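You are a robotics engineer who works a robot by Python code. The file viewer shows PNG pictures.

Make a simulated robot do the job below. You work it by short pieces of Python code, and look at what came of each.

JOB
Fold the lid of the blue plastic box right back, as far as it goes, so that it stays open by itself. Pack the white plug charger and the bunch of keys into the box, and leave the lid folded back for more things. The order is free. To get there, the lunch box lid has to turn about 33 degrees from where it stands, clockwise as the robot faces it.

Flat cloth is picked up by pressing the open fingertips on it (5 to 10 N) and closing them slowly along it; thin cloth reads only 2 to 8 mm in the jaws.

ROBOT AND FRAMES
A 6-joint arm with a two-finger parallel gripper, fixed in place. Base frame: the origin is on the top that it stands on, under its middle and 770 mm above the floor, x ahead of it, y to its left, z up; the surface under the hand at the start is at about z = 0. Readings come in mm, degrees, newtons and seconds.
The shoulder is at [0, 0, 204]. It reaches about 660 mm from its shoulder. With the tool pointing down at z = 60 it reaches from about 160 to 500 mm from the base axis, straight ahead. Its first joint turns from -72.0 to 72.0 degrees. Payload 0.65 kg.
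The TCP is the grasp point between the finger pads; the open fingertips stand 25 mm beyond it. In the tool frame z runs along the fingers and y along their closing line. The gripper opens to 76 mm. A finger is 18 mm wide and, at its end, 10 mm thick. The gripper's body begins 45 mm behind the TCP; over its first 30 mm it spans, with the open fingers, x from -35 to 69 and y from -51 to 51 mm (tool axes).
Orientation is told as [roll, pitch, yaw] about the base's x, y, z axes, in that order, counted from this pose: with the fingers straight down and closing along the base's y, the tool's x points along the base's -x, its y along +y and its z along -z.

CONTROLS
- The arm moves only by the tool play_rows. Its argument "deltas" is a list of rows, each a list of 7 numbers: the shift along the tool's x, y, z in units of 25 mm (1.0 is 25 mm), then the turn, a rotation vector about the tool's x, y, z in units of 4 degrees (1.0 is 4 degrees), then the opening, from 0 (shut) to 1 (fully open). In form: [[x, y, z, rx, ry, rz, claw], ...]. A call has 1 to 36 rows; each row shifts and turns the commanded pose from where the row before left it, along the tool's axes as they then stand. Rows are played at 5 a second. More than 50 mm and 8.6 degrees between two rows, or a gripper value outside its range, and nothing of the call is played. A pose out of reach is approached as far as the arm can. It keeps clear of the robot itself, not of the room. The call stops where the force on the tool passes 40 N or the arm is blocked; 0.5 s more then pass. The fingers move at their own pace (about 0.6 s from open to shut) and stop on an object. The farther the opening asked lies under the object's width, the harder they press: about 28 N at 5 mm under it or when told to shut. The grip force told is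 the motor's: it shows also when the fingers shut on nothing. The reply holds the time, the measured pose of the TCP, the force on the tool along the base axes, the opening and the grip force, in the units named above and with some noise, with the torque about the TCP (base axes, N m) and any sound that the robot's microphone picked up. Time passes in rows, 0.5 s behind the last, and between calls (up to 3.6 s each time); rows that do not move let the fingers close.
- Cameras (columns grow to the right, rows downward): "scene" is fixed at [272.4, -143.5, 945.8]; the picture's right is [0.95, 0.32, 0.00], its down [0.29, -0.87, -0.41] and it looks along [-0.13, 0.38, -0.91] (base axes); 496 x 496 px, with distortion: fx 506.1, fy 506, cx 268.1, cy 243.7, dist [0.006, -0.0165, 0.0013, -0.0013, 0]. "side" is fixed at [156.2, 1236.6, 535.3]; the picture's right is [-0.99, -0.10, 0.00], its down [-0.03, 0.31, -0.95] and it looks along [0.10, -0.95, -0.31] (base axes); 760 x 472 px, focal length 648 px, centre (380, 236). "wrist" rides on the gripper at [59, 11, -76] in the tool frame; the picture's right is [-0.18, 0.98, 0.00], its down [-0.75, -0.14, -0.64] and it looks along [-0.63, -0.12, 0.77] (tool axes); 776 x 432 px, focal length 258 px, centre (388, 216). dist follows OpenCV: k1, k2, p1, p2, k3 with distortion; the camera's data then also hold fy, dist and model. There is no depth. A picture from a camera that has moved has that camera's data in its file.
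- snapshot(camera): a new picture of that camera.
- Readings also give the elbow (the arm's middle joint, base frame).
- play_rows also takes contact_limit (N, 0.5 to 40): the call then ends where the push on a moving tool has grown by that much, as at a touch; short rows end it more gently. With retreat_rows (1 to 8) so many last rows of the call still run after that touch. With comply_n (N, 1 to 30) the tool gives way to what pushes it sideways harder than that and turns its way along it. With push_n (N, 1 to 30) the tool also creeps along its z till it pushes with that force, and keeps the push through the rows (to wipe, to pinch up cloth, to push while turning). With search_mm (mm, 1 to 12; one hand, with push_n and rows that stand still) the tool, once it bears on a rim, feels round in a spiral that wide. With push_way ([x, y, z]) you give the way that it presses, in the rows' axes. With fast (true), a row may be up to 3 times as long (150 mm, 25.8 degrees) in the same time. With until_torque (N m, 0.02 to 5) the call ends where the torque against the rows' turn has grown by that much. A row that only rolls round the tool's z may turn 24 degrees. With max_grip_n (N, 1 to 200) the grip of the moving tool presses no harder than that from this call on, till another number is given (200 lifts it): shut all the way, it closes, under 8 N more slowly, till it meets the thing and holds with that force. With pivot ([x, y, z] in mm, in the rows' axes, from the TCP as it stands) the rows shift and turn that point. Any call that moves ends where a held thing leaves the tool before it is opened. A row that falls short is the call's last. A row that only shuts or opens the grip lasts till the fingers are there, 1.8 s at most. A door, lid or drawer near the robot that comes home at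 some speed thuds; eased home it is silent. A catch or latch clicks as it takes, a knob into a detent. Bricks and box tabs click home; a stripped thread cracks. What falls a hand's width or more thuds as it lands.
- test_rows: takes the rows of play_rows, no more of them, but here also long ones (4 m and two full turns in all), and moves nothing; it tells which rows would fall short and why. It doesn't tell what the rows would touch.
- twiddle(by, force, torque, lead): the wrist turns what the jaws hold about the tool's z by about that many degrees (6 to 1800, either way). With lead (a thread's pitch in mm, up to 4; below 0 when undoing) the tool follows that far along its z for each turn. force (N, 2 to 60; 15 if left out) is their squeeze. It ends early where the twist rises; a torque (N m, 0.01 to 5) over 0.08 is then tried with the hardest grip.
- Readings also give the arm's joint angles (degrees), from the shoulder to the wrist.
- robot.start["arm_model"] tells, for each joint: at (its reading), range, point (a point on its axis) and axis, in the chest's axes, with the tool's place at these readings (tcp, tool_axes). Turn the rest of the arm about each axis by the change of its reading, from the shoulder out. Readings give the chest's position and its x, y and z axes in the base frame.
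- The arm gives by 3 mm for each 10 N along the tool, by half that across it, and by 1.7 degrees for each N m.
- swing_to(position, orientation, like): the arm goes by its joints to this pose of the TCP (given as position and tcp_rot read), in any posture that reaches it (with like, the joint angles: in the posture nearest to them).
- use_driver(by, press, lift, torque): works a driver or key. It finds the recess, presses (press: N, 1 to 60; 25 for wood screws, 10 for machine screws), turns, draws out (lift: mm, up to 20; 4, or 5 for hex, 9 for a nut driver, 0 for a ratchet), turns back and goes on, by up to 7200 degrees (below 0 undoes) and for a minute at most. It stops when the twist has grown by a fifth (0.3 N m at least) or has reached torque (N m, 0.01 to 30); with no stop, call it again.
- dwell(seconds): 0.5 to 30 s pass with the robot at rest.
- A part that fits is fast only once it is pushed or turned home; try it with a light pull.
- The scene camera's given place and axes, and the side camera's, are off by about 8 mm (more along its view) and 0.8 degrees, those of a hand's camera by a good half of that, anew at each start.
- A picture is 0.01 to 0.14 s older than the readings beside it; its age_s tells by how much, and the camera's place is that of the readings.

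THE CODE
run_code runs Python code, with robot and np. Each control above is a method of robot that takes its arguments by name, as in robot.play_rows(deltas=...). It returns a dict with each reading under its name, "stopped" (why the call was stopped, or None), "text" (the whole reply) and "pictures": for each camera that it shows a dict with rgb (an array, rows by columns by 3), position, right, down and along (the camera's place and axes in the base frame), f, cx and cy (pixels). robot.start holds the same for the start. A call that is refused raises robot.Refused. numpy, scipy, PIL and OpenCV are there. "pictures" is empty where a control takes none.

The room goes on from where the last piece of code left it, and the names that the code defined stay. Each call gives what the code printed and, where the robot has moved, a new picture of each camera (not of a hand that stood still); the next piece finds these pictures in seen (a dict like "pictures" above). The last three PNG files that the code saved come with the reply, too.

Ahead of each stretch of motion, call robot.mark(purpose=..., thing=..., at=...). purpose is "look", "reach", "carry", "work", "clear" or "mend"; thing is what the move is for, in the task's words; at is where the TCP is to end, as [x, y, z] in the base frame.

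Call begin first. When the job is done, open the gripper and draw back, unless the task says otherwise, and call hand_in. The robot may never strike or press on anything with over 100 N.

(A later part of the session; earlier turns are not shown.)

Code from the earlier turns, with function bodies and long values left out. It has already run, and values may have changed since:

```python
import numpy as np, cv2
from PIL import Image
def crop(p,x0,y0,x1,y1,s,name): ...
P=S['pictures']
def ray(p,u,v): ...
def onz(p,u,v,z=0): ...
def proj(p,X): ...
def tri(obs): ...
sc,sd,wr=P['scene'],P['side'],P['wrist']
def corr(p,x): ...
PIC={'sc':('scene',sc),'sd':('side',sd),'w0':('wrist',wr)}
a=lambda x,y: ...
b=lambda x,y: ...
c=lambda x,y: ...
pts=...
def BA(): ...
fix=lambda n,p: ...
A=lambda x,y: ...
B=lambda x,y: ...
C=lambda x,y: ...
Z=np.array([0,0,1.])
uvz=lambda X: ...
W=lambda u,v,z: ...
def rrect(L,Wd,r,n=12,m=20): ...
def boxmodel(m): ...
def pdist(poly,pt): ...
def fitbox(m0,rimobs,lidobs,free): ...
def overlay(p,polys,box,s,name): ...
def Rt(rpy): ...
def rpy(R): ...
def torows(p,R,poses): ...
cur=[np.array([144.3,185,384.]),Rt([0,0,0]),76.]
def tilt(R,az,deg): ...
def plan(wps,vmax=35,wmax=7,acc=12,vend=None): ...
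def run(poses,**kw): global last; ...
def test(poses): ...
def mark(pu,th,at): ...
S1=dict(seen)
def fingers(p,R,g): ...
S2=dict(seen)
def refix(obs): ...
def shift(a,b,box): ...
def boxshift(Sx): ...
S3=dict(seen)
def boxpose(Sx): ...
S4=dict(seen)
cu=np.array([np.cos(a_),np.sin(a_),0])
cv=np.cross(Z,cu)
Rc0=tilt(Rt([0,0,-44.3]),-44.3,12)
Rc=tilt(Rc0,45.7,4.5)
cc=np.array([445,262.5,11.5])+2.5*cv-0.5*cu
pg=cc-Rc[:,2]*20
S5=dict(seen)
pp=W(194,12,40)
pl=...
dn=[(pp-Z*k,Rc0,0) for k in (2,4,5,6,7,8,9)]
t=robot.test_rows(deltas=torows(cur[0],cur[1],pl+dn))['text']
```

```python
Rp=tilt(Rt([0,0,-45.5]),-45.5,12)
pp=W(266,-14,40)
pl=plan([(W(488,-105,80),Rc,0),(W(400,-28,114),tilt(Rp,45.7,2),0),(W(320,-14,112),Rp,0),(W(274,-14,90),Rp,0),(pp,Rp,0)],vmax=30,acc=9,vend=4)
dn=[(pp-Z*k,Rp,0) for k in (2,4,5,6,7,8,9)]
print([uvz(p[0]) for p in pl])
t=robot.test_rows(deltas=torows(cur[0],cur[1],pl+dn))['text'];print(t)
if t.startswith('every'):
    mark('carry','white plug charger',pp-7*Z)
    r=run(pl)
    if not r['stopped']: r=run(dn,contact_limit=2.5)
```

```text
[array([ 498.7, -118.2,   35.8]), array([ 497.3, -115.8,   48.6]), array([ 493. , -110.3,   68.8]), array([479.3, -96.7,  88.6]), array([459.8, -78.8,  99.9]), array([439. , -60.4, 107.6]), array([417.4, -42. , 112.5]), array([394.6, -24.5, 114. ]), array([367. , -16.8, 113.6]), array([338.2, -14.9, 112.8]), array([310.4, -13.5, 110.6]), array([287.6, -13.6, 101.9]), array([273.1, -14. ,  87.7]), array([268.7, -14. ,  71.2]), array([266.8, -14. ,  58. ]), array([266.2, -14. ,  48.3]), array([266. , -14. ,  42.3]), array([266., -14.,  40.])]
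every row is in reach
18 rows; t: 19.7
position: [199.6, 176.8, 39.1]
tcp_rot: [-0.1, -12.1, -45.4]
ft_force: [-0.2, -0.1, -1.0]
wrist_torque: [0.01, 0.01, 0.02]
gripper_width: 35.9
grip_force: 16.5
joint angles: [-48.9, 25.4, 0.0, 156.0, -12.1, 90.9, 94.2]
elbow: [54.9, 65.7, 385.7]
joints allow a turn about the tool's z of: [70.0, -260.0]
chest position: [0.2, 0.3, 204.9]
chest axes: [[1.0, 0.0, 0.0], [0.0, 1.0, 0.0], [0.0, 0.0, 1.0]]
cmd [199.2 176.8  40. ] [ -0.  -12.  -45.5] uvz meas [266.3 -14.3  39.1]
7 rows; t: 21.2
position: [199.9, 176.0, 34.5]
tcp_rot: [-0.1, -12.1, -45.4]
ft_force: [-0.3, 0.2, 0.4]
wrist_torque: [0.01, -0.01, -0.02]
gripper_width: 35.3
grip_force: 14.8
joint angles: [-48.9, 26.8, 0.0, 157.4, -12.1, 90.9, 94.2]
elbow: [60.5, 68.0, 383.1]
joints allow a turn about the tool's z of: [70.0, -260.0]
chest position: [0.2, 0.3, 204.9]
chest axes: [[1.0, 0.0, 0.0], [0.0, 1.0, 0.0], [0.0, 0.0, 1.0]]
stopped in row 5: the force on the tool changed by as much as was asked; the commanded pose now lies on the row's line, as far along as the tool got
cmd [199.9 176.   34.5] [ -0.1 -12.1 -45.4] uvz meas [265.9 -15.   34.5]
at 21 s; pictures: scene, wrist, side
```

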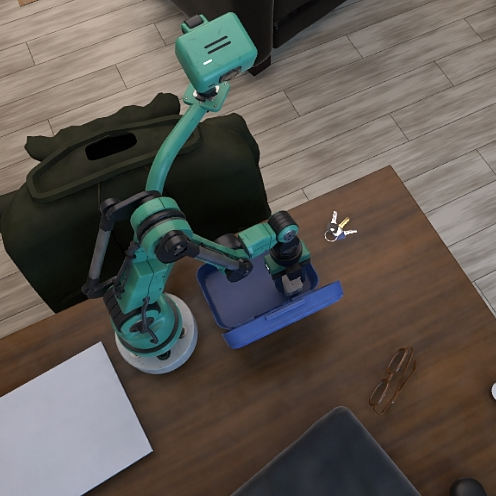

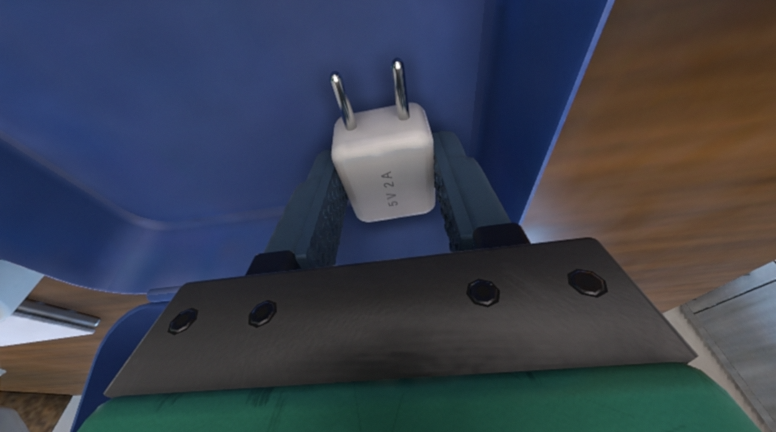

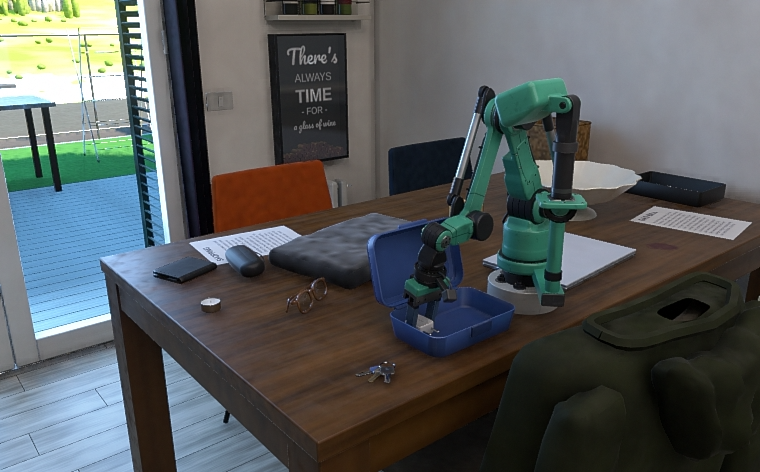

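```python
S6=dict(seen)
def ortho(p,c,half,z,s=10,polys=(),grid=10):
    n=int(2*half*s);g=(np.arange(n)+.5)/s-half
    X,Y=np.meshgrid(c[0]+g,c[1]-g);q=proj(p,np.c_[X.ravel(),Y.ravel(),np.full(n*n,z)]).astype(np.float32)-.5
    im=cv2.remap(p['rgb'],q[:,0].reshape(n,n),q[:,1].reshape(n,n),cv2.INTER_CUBIC)
    px=lambda x,y:(int((x-c[0]+half)*s),int((c[1]+half-y)*s))
    for x in range(int(np.ceil((c[0]-half)/grid))*grid,int(c[0]+half),grid):
        cv2.putText(im,str(x),(px(x,0)[0]-14,14),0,.45,(0,255,255))
        for y in range(int(np.ceil((c[1]-half)/grid))*grid,int(c[1]+half),grid):
            cv2.circle(im,px(x,y),2,(0,255,255),-1);cv2.putText(im,str(y),(2,px(0,y)[1]+4),0,.45,(0,255,255))
    for pl_ in polys: cv2.polylines(im,[np.array([px(a[0],a[1]) for a in pl_],np.int32)],False,(255,0,0),1,cv2.LINE_AA)
    return im
Image.fromarray(np.concatenate([ortho(fix('scene',sc),(263,320),48,4,9),ortho(fix('wrist',wr),(263,320),48,4,9)],1)).save('a.png')
```

```text
at 21 s; pictures: a.png
```

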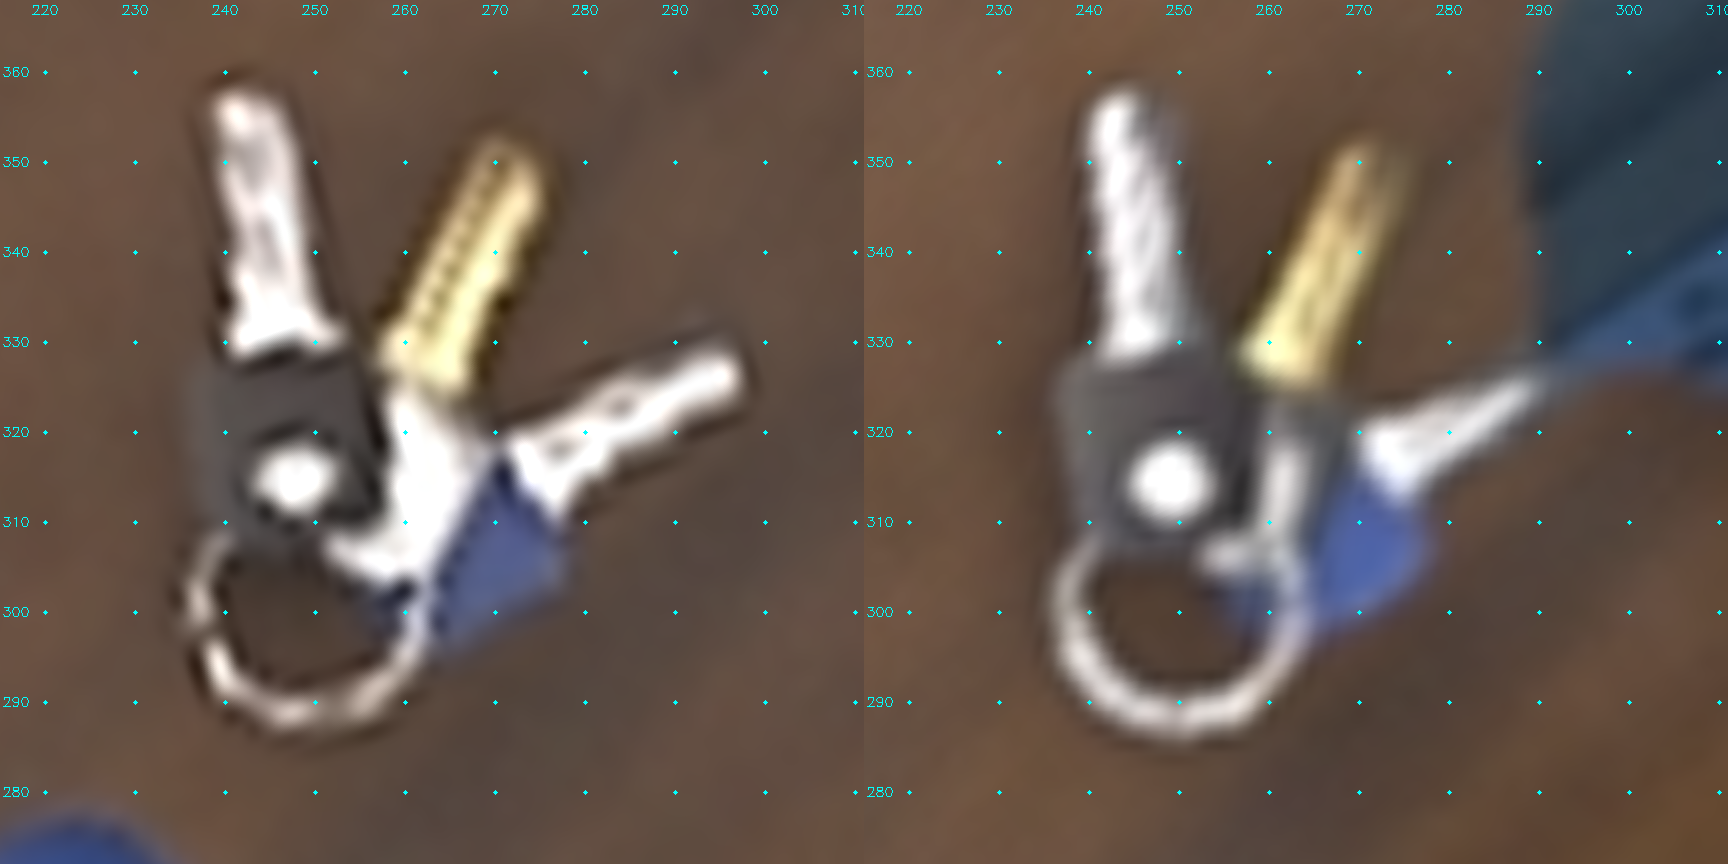

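```python
Rk=Rt([0,0,62])
kc=np.array([256.5,313,0.])
p0,Rq=cur[0].copy(),cur[1].copy()
sv=list(cur)
op=[(p0,Rq,49)]
cur[2]=49
pl=plan([(W(267,-6,80),tilt(Rt([0,0,-43]),-45,10),49),(W(315,18,112),Rt([0,0,0]),56),(W(385,40,98),Rt([0,0,48]),64),(kc+Z*62,Rk,66)],vmax=34,wmax=8,acc=12,vend=8)
cur[:]=sv
print([uvz(p[0]) for p in pl])
t=robot.test_rows(deltas=torows(cur[0],cur[1],op+pl+[(kc+Z*24,Rk,66)]))['text'];print(t)
if t.startswith('every'):
    mark('clear','white plug charger',pl[2][0])
    r=run(op+pl[:3])
    if not r['stopped']:
        mark('reach','bunch of keys',kc+Z*26)
        r=run(pl[3:])
```

```text
[array([265.8, -13.9,  40.7]), array([265.6, -10.9,  57.6]), array([268.6,  -4.6,  83.6]), array([277.1,   1.1,  95.7]), array([284.8,   5.1, 102.3]), array([292.6,   8.6, 106.8]), array([300.5,  11.9, 109.8]), array([308.9,  15.4, 111.6]), array([318.2,  19.3, 112. ]), array([328.6,  23.4, 111.4]), array([339.9,  27.3, 110.2]), array([351.5,  31.1, 108.3]), array([363.2,  34.5, 105.7]), array([374.4,  37.5, 102.3]), array([384.8,  39.9,  98.1]), array([392.5,  41.4,  87.4]), array([397.9,  42.2,  74. ]), array([401.2,  42.6,  65.2]), array([402.4,  42.8,  62. ])]
every row is in reach
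4 rows; t: 22.9
position: [194.5, 185.1, 86.8]
tcp_rot: [-0.6, -9.3, -42.0]
ft_force: [0.0, -0.3, 0.6]
wrist_torque: [0.0, 0.01, -0.03]
gripper_width: 49.6
grip_force: 0.0
joint angles: [-49.4, 10.8, 0.0, 138.6, -9.3, 90.8, 91.3]
elbow: [26.0, 28.7, 397.3]
joints allow a turn about the tool's z of: [80.0, -260.0]
chest position: [0.2, 0.3, 204.9]
chest axes: [[1.0, 0.0, 0.0], [0.0, 1.0, 0.0], [0.0, 0.0, 1.0]]
cmd [194.4 185.3  83.6] [ -0.5  -9.5 -41.9] uvz meas [268.5  -4.8  86.8]
16 rows; t: 26.4
position: [254.7, 313.5, 63.5]
tcp_rot: [0.0, 0.1, 62.1]
ft_force: [-0.7, -0.6, 0.0]
wrist_torque: [0.0, 0.01, -0.02]
gripper_width: 65.5
grip_force: 0.0
joint angles: [-50.9, 44.9, 0.0, 125.4, 0.0, 90.0, -11.2]
elbow: [89.5, 109.4, 346.7]
joints allow a turn about the tool's z of: [180.0, -160.0]
chest position: [0.2, 0.3, 204.9]
chest axes: [[1.0, 0.0, 0.0], [0.0, 1.0, 0.0], [0.0, 0.0, 1.0]]
cmd [256.5 313.   62. ] [ 0.  0. 62.] uvz meas [401.5  44.4  63.5]
at 26 s; pictures: scene, wrist, side
```

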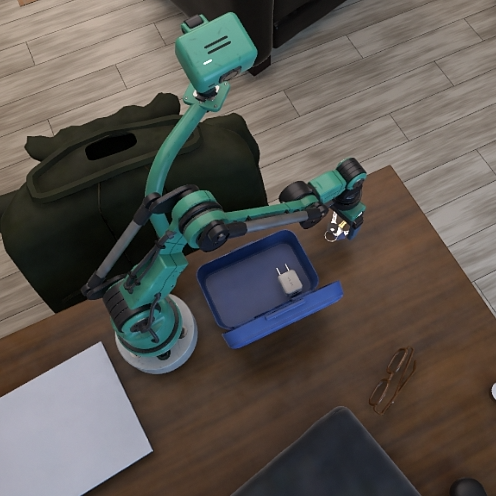

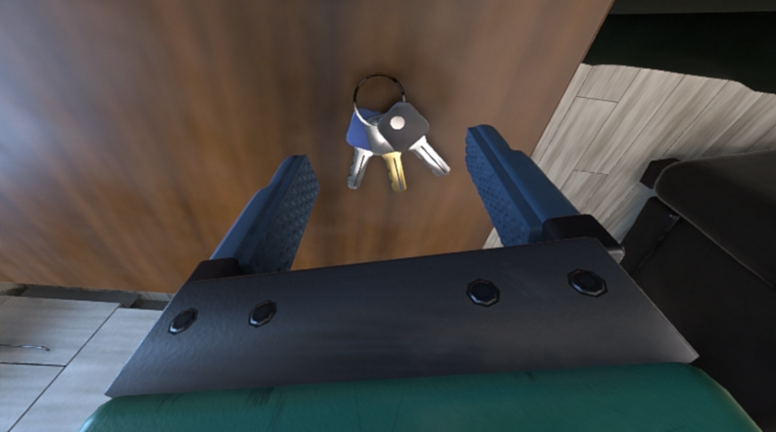

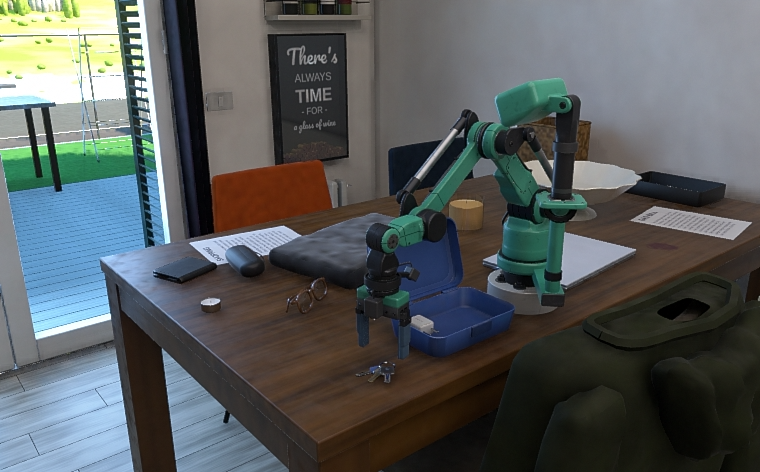

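```python
S7=dict(seen);w7=fix('wrist',S7['wrist'])
crop(w7,320,55,480,205,7,'b.png')
Image.fromarray(ortho(w7,(260,320),52,4,10,fingers(kc+Z*25,Rk,66)+fingers(kc+Z*25,Rk,47))).save('a.png')
print(onz(w7,397.5,123,7))
```

```text
[247.99424368 310.97729464   7.        ]
at 26 s; pictures: b.png, a.png
```

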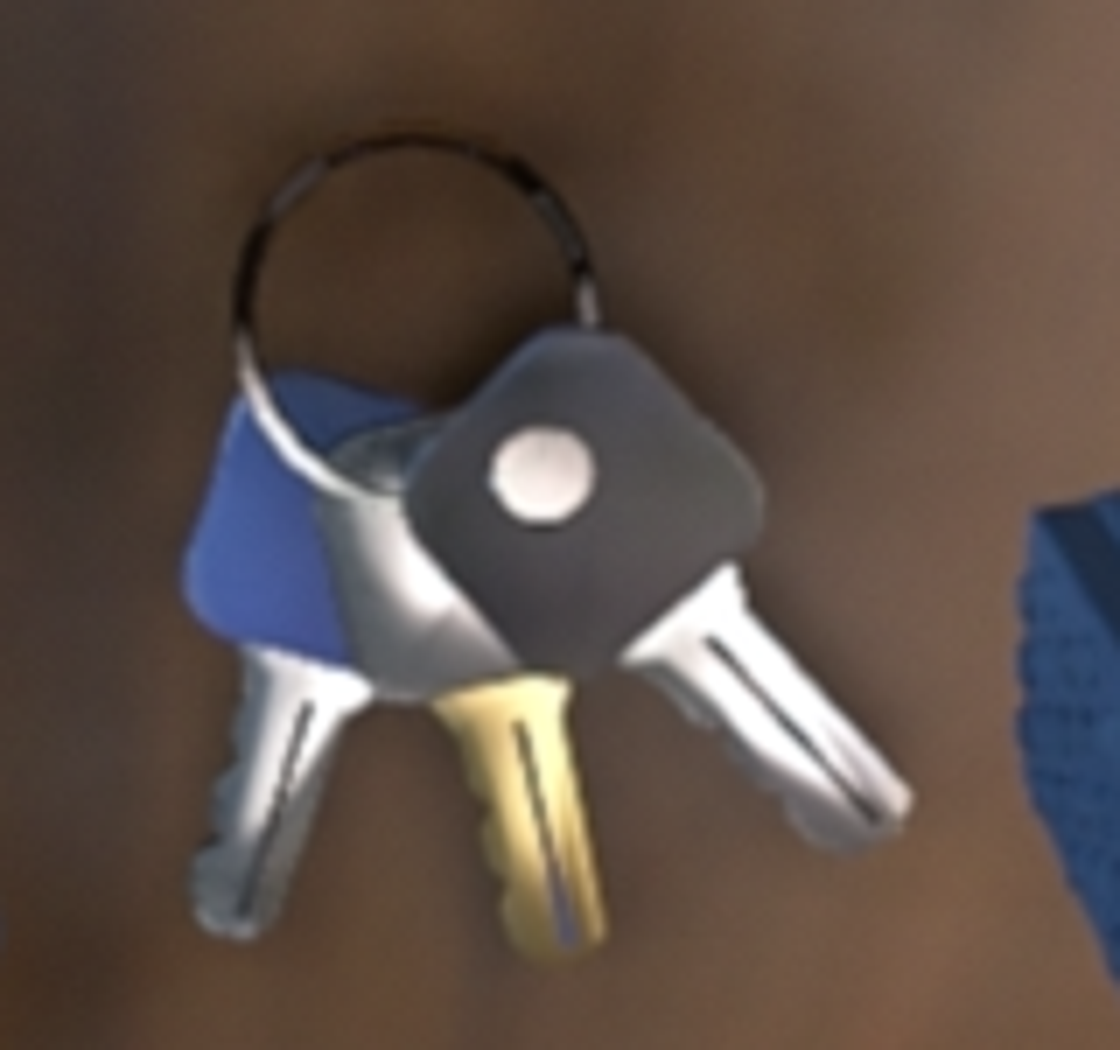

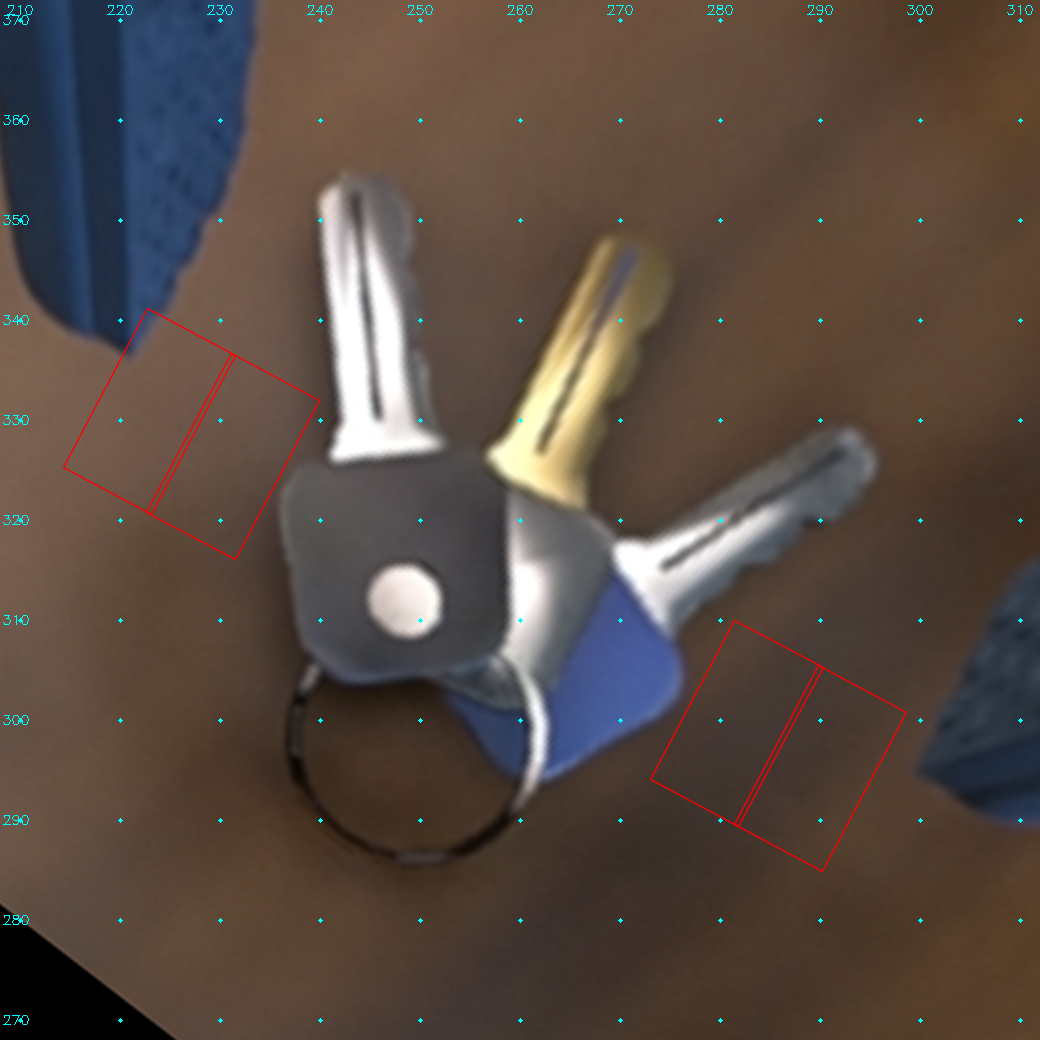

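```python
cur[0]=np.array([255.2,313.3,63.5])
kc=np.array([256.5,313.3,0.])
mark('reach','bunch of keys',kc+Z*25.5)
pl=[(cur[0]+(kc+Z*29-cur[0])*f,Rk,66-4*min(1,1.5*f)) for f in np.linspace(0,1,8)[1:]]+[(kc+Z*z,Rk,62) for z in (27.5,26.5,25.7,25,24.3,23.6,23,22.4)]
r=run(pl,contact_limit=2.5)
```

```text
15 rows; t: 29.6
position: [256.3, 313.2, 24.1]
tcp_rot: [-0.1, -0.1, 62.0]
ft_force: [0.7, 0.0, -0.4]
wrist_torque: [0.02, 0.04, 0.01]
gripper_width: 62.6
grip_force: 0.2
joint angles: [-50.5, 52.2, 0.0, 132.6, 0.0, 90.0, -11.5]
elbow: [101.2, 121.7, 325.6]
joints allow a turn about the tool's z of: [180.0, -160.0]
chest position: [0.2, 0.3, 204.9]
chest axes: [[1.0, 0.0, 0.0], [0.0, 1.0, 0.0], [0.0, 0.0, 1.0]]
stopped in row 13: the force on the tool changed by as much as was asked; the commanded pose now lies on the row's line, as far along as the tool got
cmd [256.3 313.2  24.1] [-0.1 -0.1 62. ] uvz meas [402.4  43.   24.1]
at 30 s; pictures: scene, wrist, side
```

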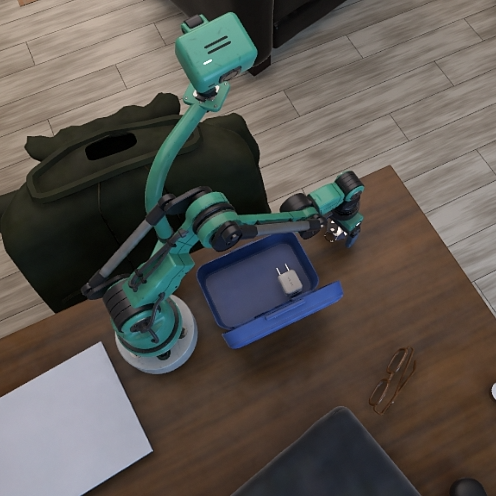

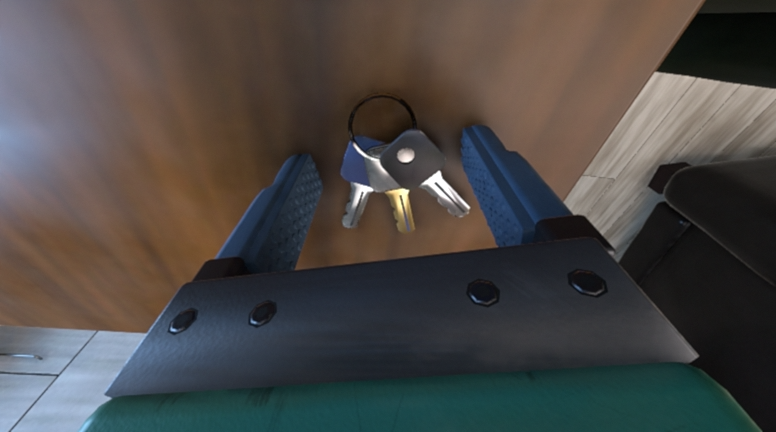

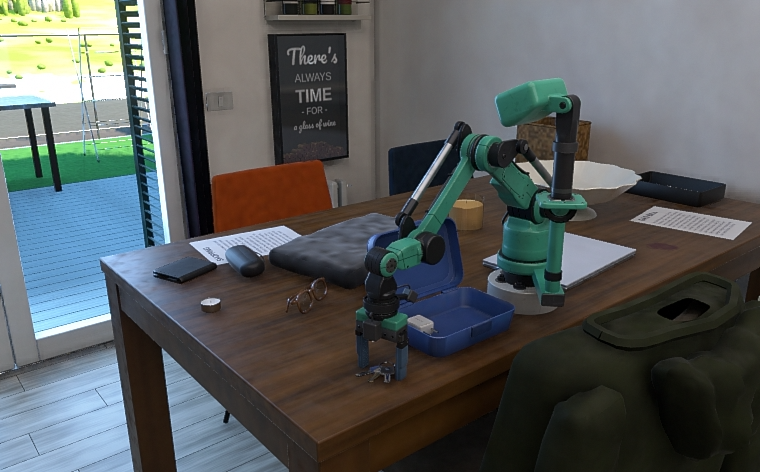

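```python
S8=dict(seen)
r=run([(cur[0],cur[1],0)],max_grip_n=15)
s=robot.snapshot(camera='wrist');crop(s['pictures']['wrist'],290,70,500,250,6,'a.png')
```

```text
1 rows; t: 30.8
position: [256.3, 313.2, 24.2]
tcp_rot: [-0.1, -0.1, 62.0]
ft_force: [0.7, -0.4, 0.7]
mean force: [-0.16, -0.07, 0.1]
wrist_torque: [0.0, 0.01, -0.01]
gripper_width: 49.8
grip_force: 13.7
joint angles: [-50.5, 52.2, 0.0, 132.6, 0.0, 90.0, -11.5]
elbow: [101.2, 121.7, 325.6]
joints allow a turn about the tool's z of: [180.0, -160.0]
chest position: [0.2, 0.3, 204.9]
chest axes: [[1.0, 0.0, 0.0], [0.0, 1.0, 0.0], [0.0, 0.0, 1.0]]
cmd [256.3 313.2  24.1] [-0.1 -0.1 62. ] uvz meas [402.4  43.   24.2]
at 31 s; pictures: scene, wrist, side, a.png
```

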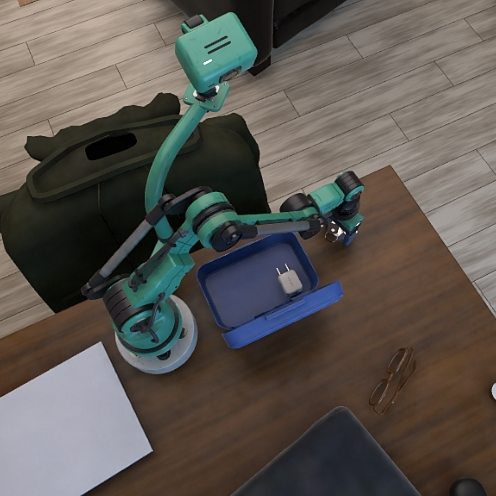

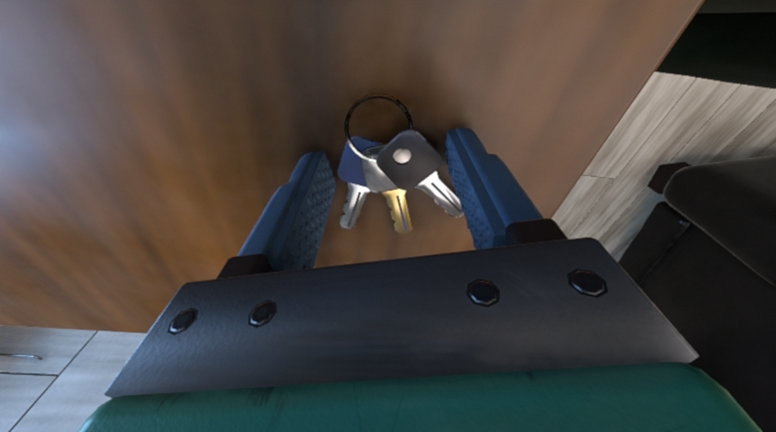

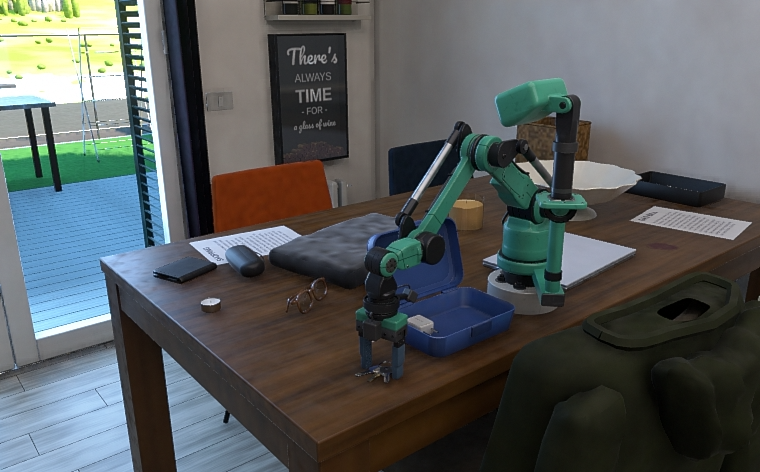

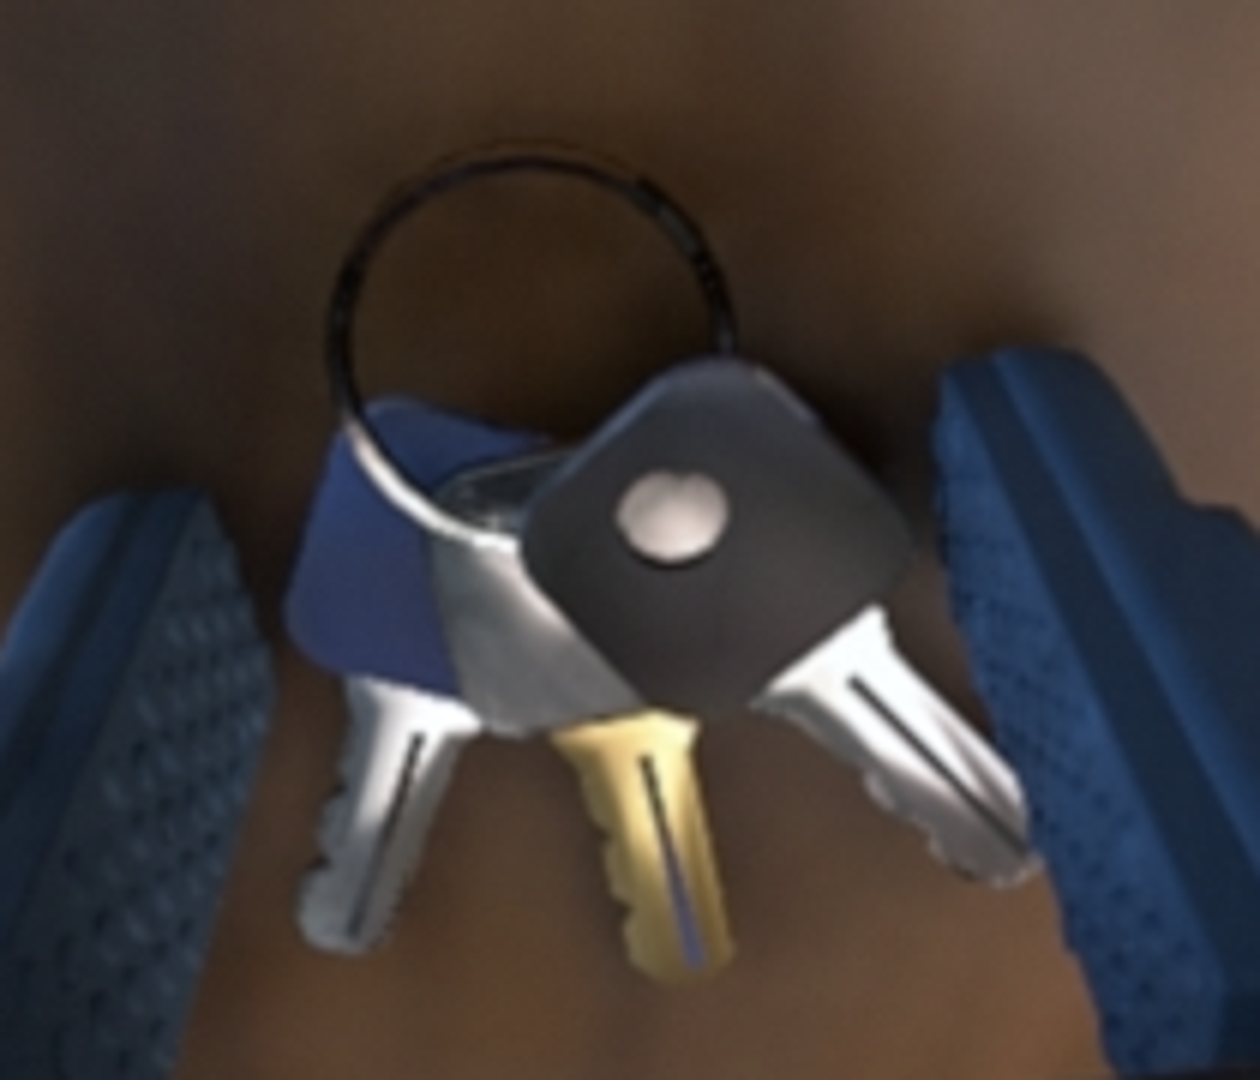

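```python
Rkp=tilt(Rk,44.6+180+8,8.5)
tipp=W(202,10,12);pk=tipp-Rkp[:,2]*25
pl=plan([(W(398,42,60),Rk,0),(W(362,34,96),Rk,0),(W(290,20,100),tilt(Rk,232.6,3),0),(W(220,11,78),tilt(Rk,232.6,7),0),(pk,Rkp,0)],vmax=25,acc=6,vend=4)
dn=[(pk-Z*k,Rkp,0) for k in (2,4,5,6,7,8,9,10)]
print([uvz(p[0]) for p in pl])
t=robot.test_rows(deltas=torows(cur[0],cur[1],pl+dn+[(pk-Z*13,Rkp,0)]))['text'];print(t)
if t.startswith('every'):
    mark('carry','bunch of keys',pk-8*Z)
    r=run(pl[:3])
```

```text
[array([402.4,  43. ,  27.4]), array([401.9,  42.9,  36.1]), array([400. ,  42.5,  50.3]), array([394.2,  41.1,  69.2]), array([379.1,  37.7,  87.1]), array([357.9,  33.1,  96.5]), array([334.5,  28.3,  98.6]), array([310.9,  23.7,  99.7]), array([287.2,  19.6, 100. ]), array([263.6,  16.1,  96.8]), array([241.1,  13.1,  90.1]), array([222.9,  11.2,  80.5]), array([213. ,  10.6,  66.9]), array([208.7,  10.4,  54.3]), array([206.7,  10.4,  44.9]), array([205.9,  10.5,  39. ]), array([205.7,  10.5,  36.7])]
every row is in reach
3 rows; t: 31.8
position: [256.5, 311.4, 49.2]
tcp_rot: [-0.1, -0.1, 62.0]
ft_force: [-0.4, -0.1, -0.4]
wrist_torque: [0.02, 0.0, 0.0]
gripper_width: 35.4
grip_force: 0.0
joint angles: [-50.5, 47.3, 0.0, 128.7, 0.0, 90.0, -11.5]
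elbow: [95.5, 112.5, 341.1]
joints allow a turn about the tool's z of: [180.0, -160.0]
chest position: [0.2, 0.3, 204.9]
chest axes: [[1.0, 0.0, 0.0], [0.0, 1.0, 0.0], [0.0, 0.0, 1.0]]
stopped in row 3: the held thing left the tool; the commanded pose is now the measured one
cmd [256.5 311.4  49.2] [-0.1 -0.1 62. ] uvz meas [401.3  41.6  49.2]
at 32 s; pictures: scene, wrist, side
```

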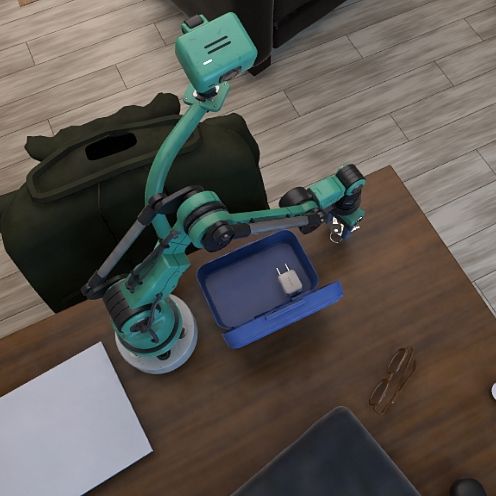

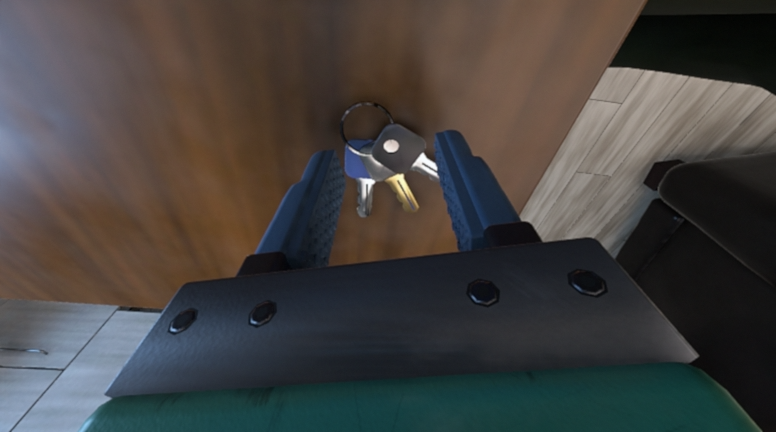

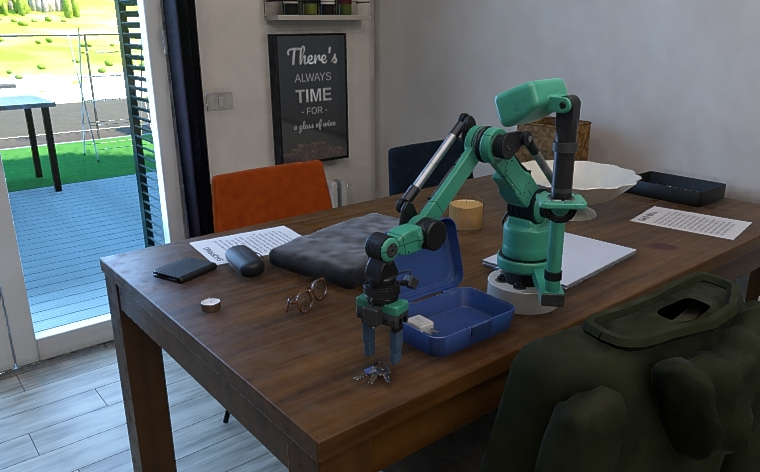

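```python
S9=dict(seen);w9=fix('wrist',S9['wrist'])
s=robot.snapshot(camera='wrist');print(s['text'])
Image.fromarray(ortho(w9,(260,325),52,4,10)).save('a.png')
crop(s['pictures']['wrist'],310,80,470,230,7,'b.png')
acc_=np.mean([robot.snapshot(camera='side')['pictures']['side']['rgb'].astype(float) for i in range(4)],0)
crop({'rgb':np.clip(acc_*1.6,0,255).astype(np.uint8)},340,325,420,395,14,'c.png')
```

```text
taken
at 33 s; pictures: a.png, b.png, c.png
```

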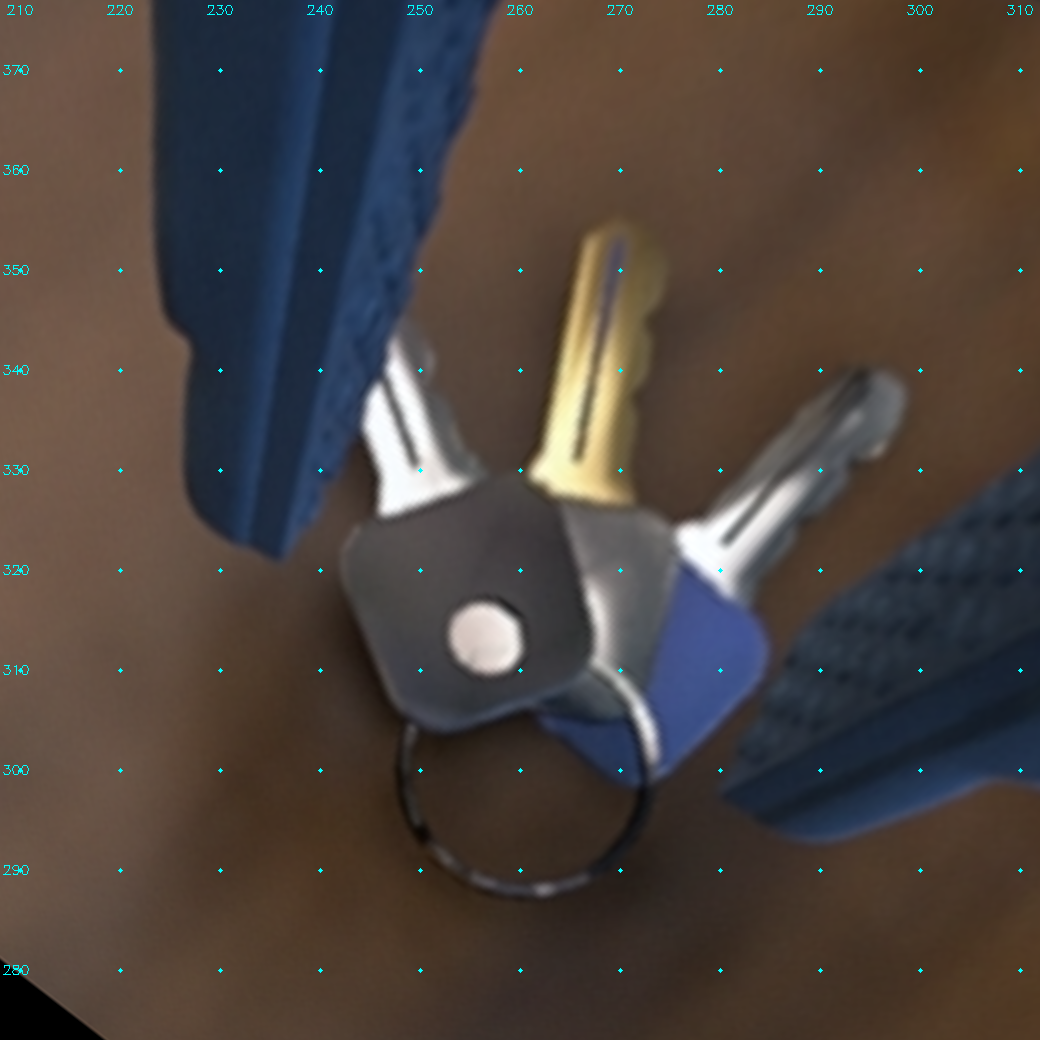

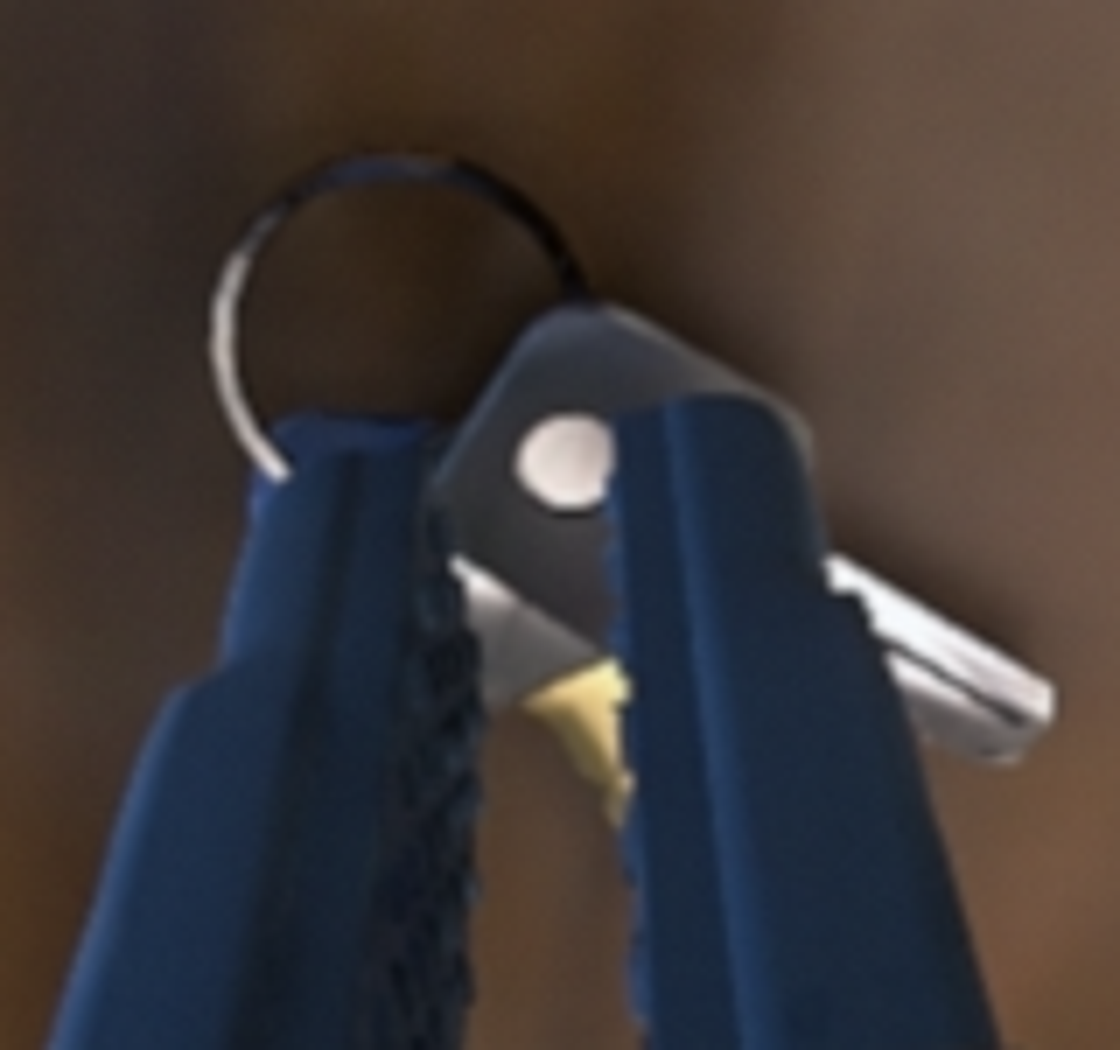

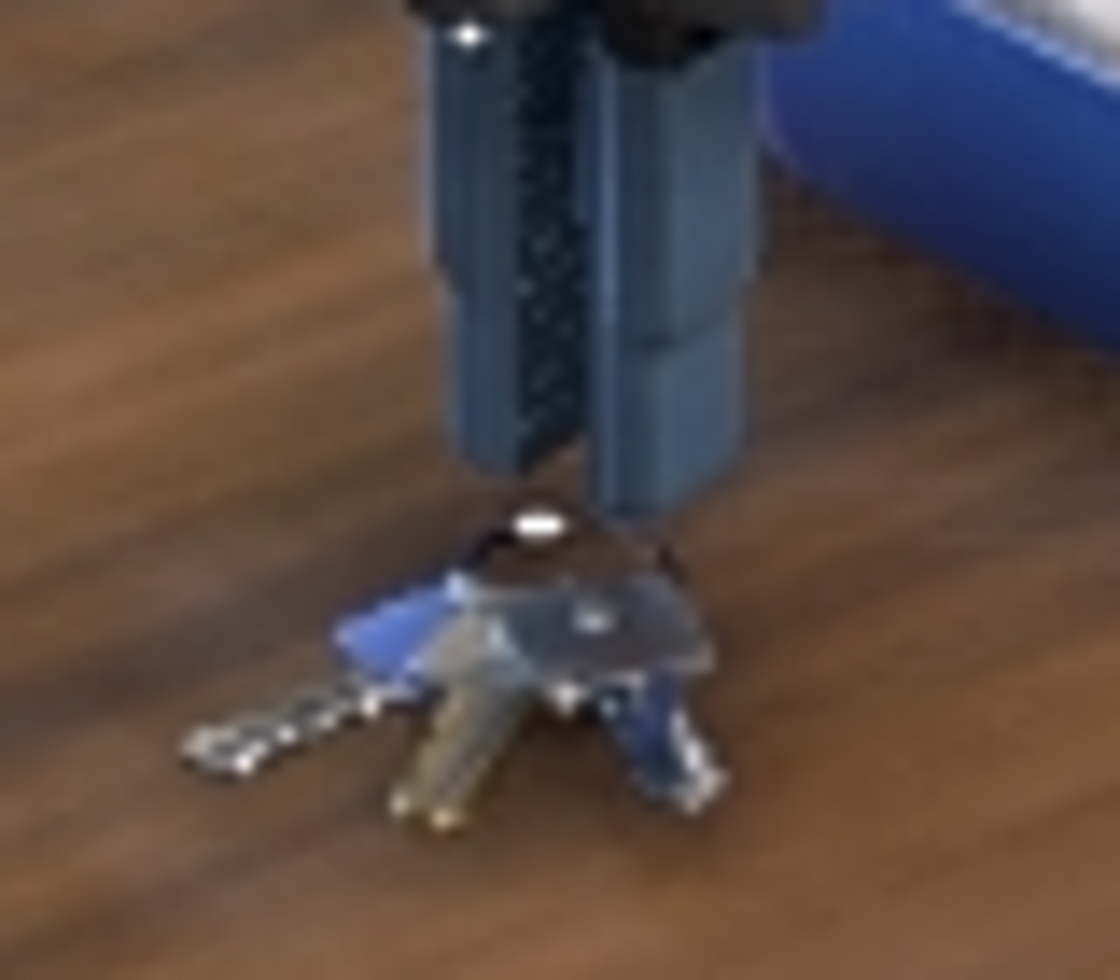

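```python
crop(S8['wrist'],320,85,480,245,7,'a.png')
crop(S1['wrist'],580,0,660,30,12,'b.png')
acc_=np.mean([S_['side']['rgb'].astype(float) for S_ in (P,S1,S2,S3,S4,S5,S6)],0)
crop({'rgb':np.clip(acc_*1.8,0,255).astype(np.uint8)},350,352,405,392,22,'c.png')
```

```text
at 33 s; pictures: a.png, b.png, c.png
```

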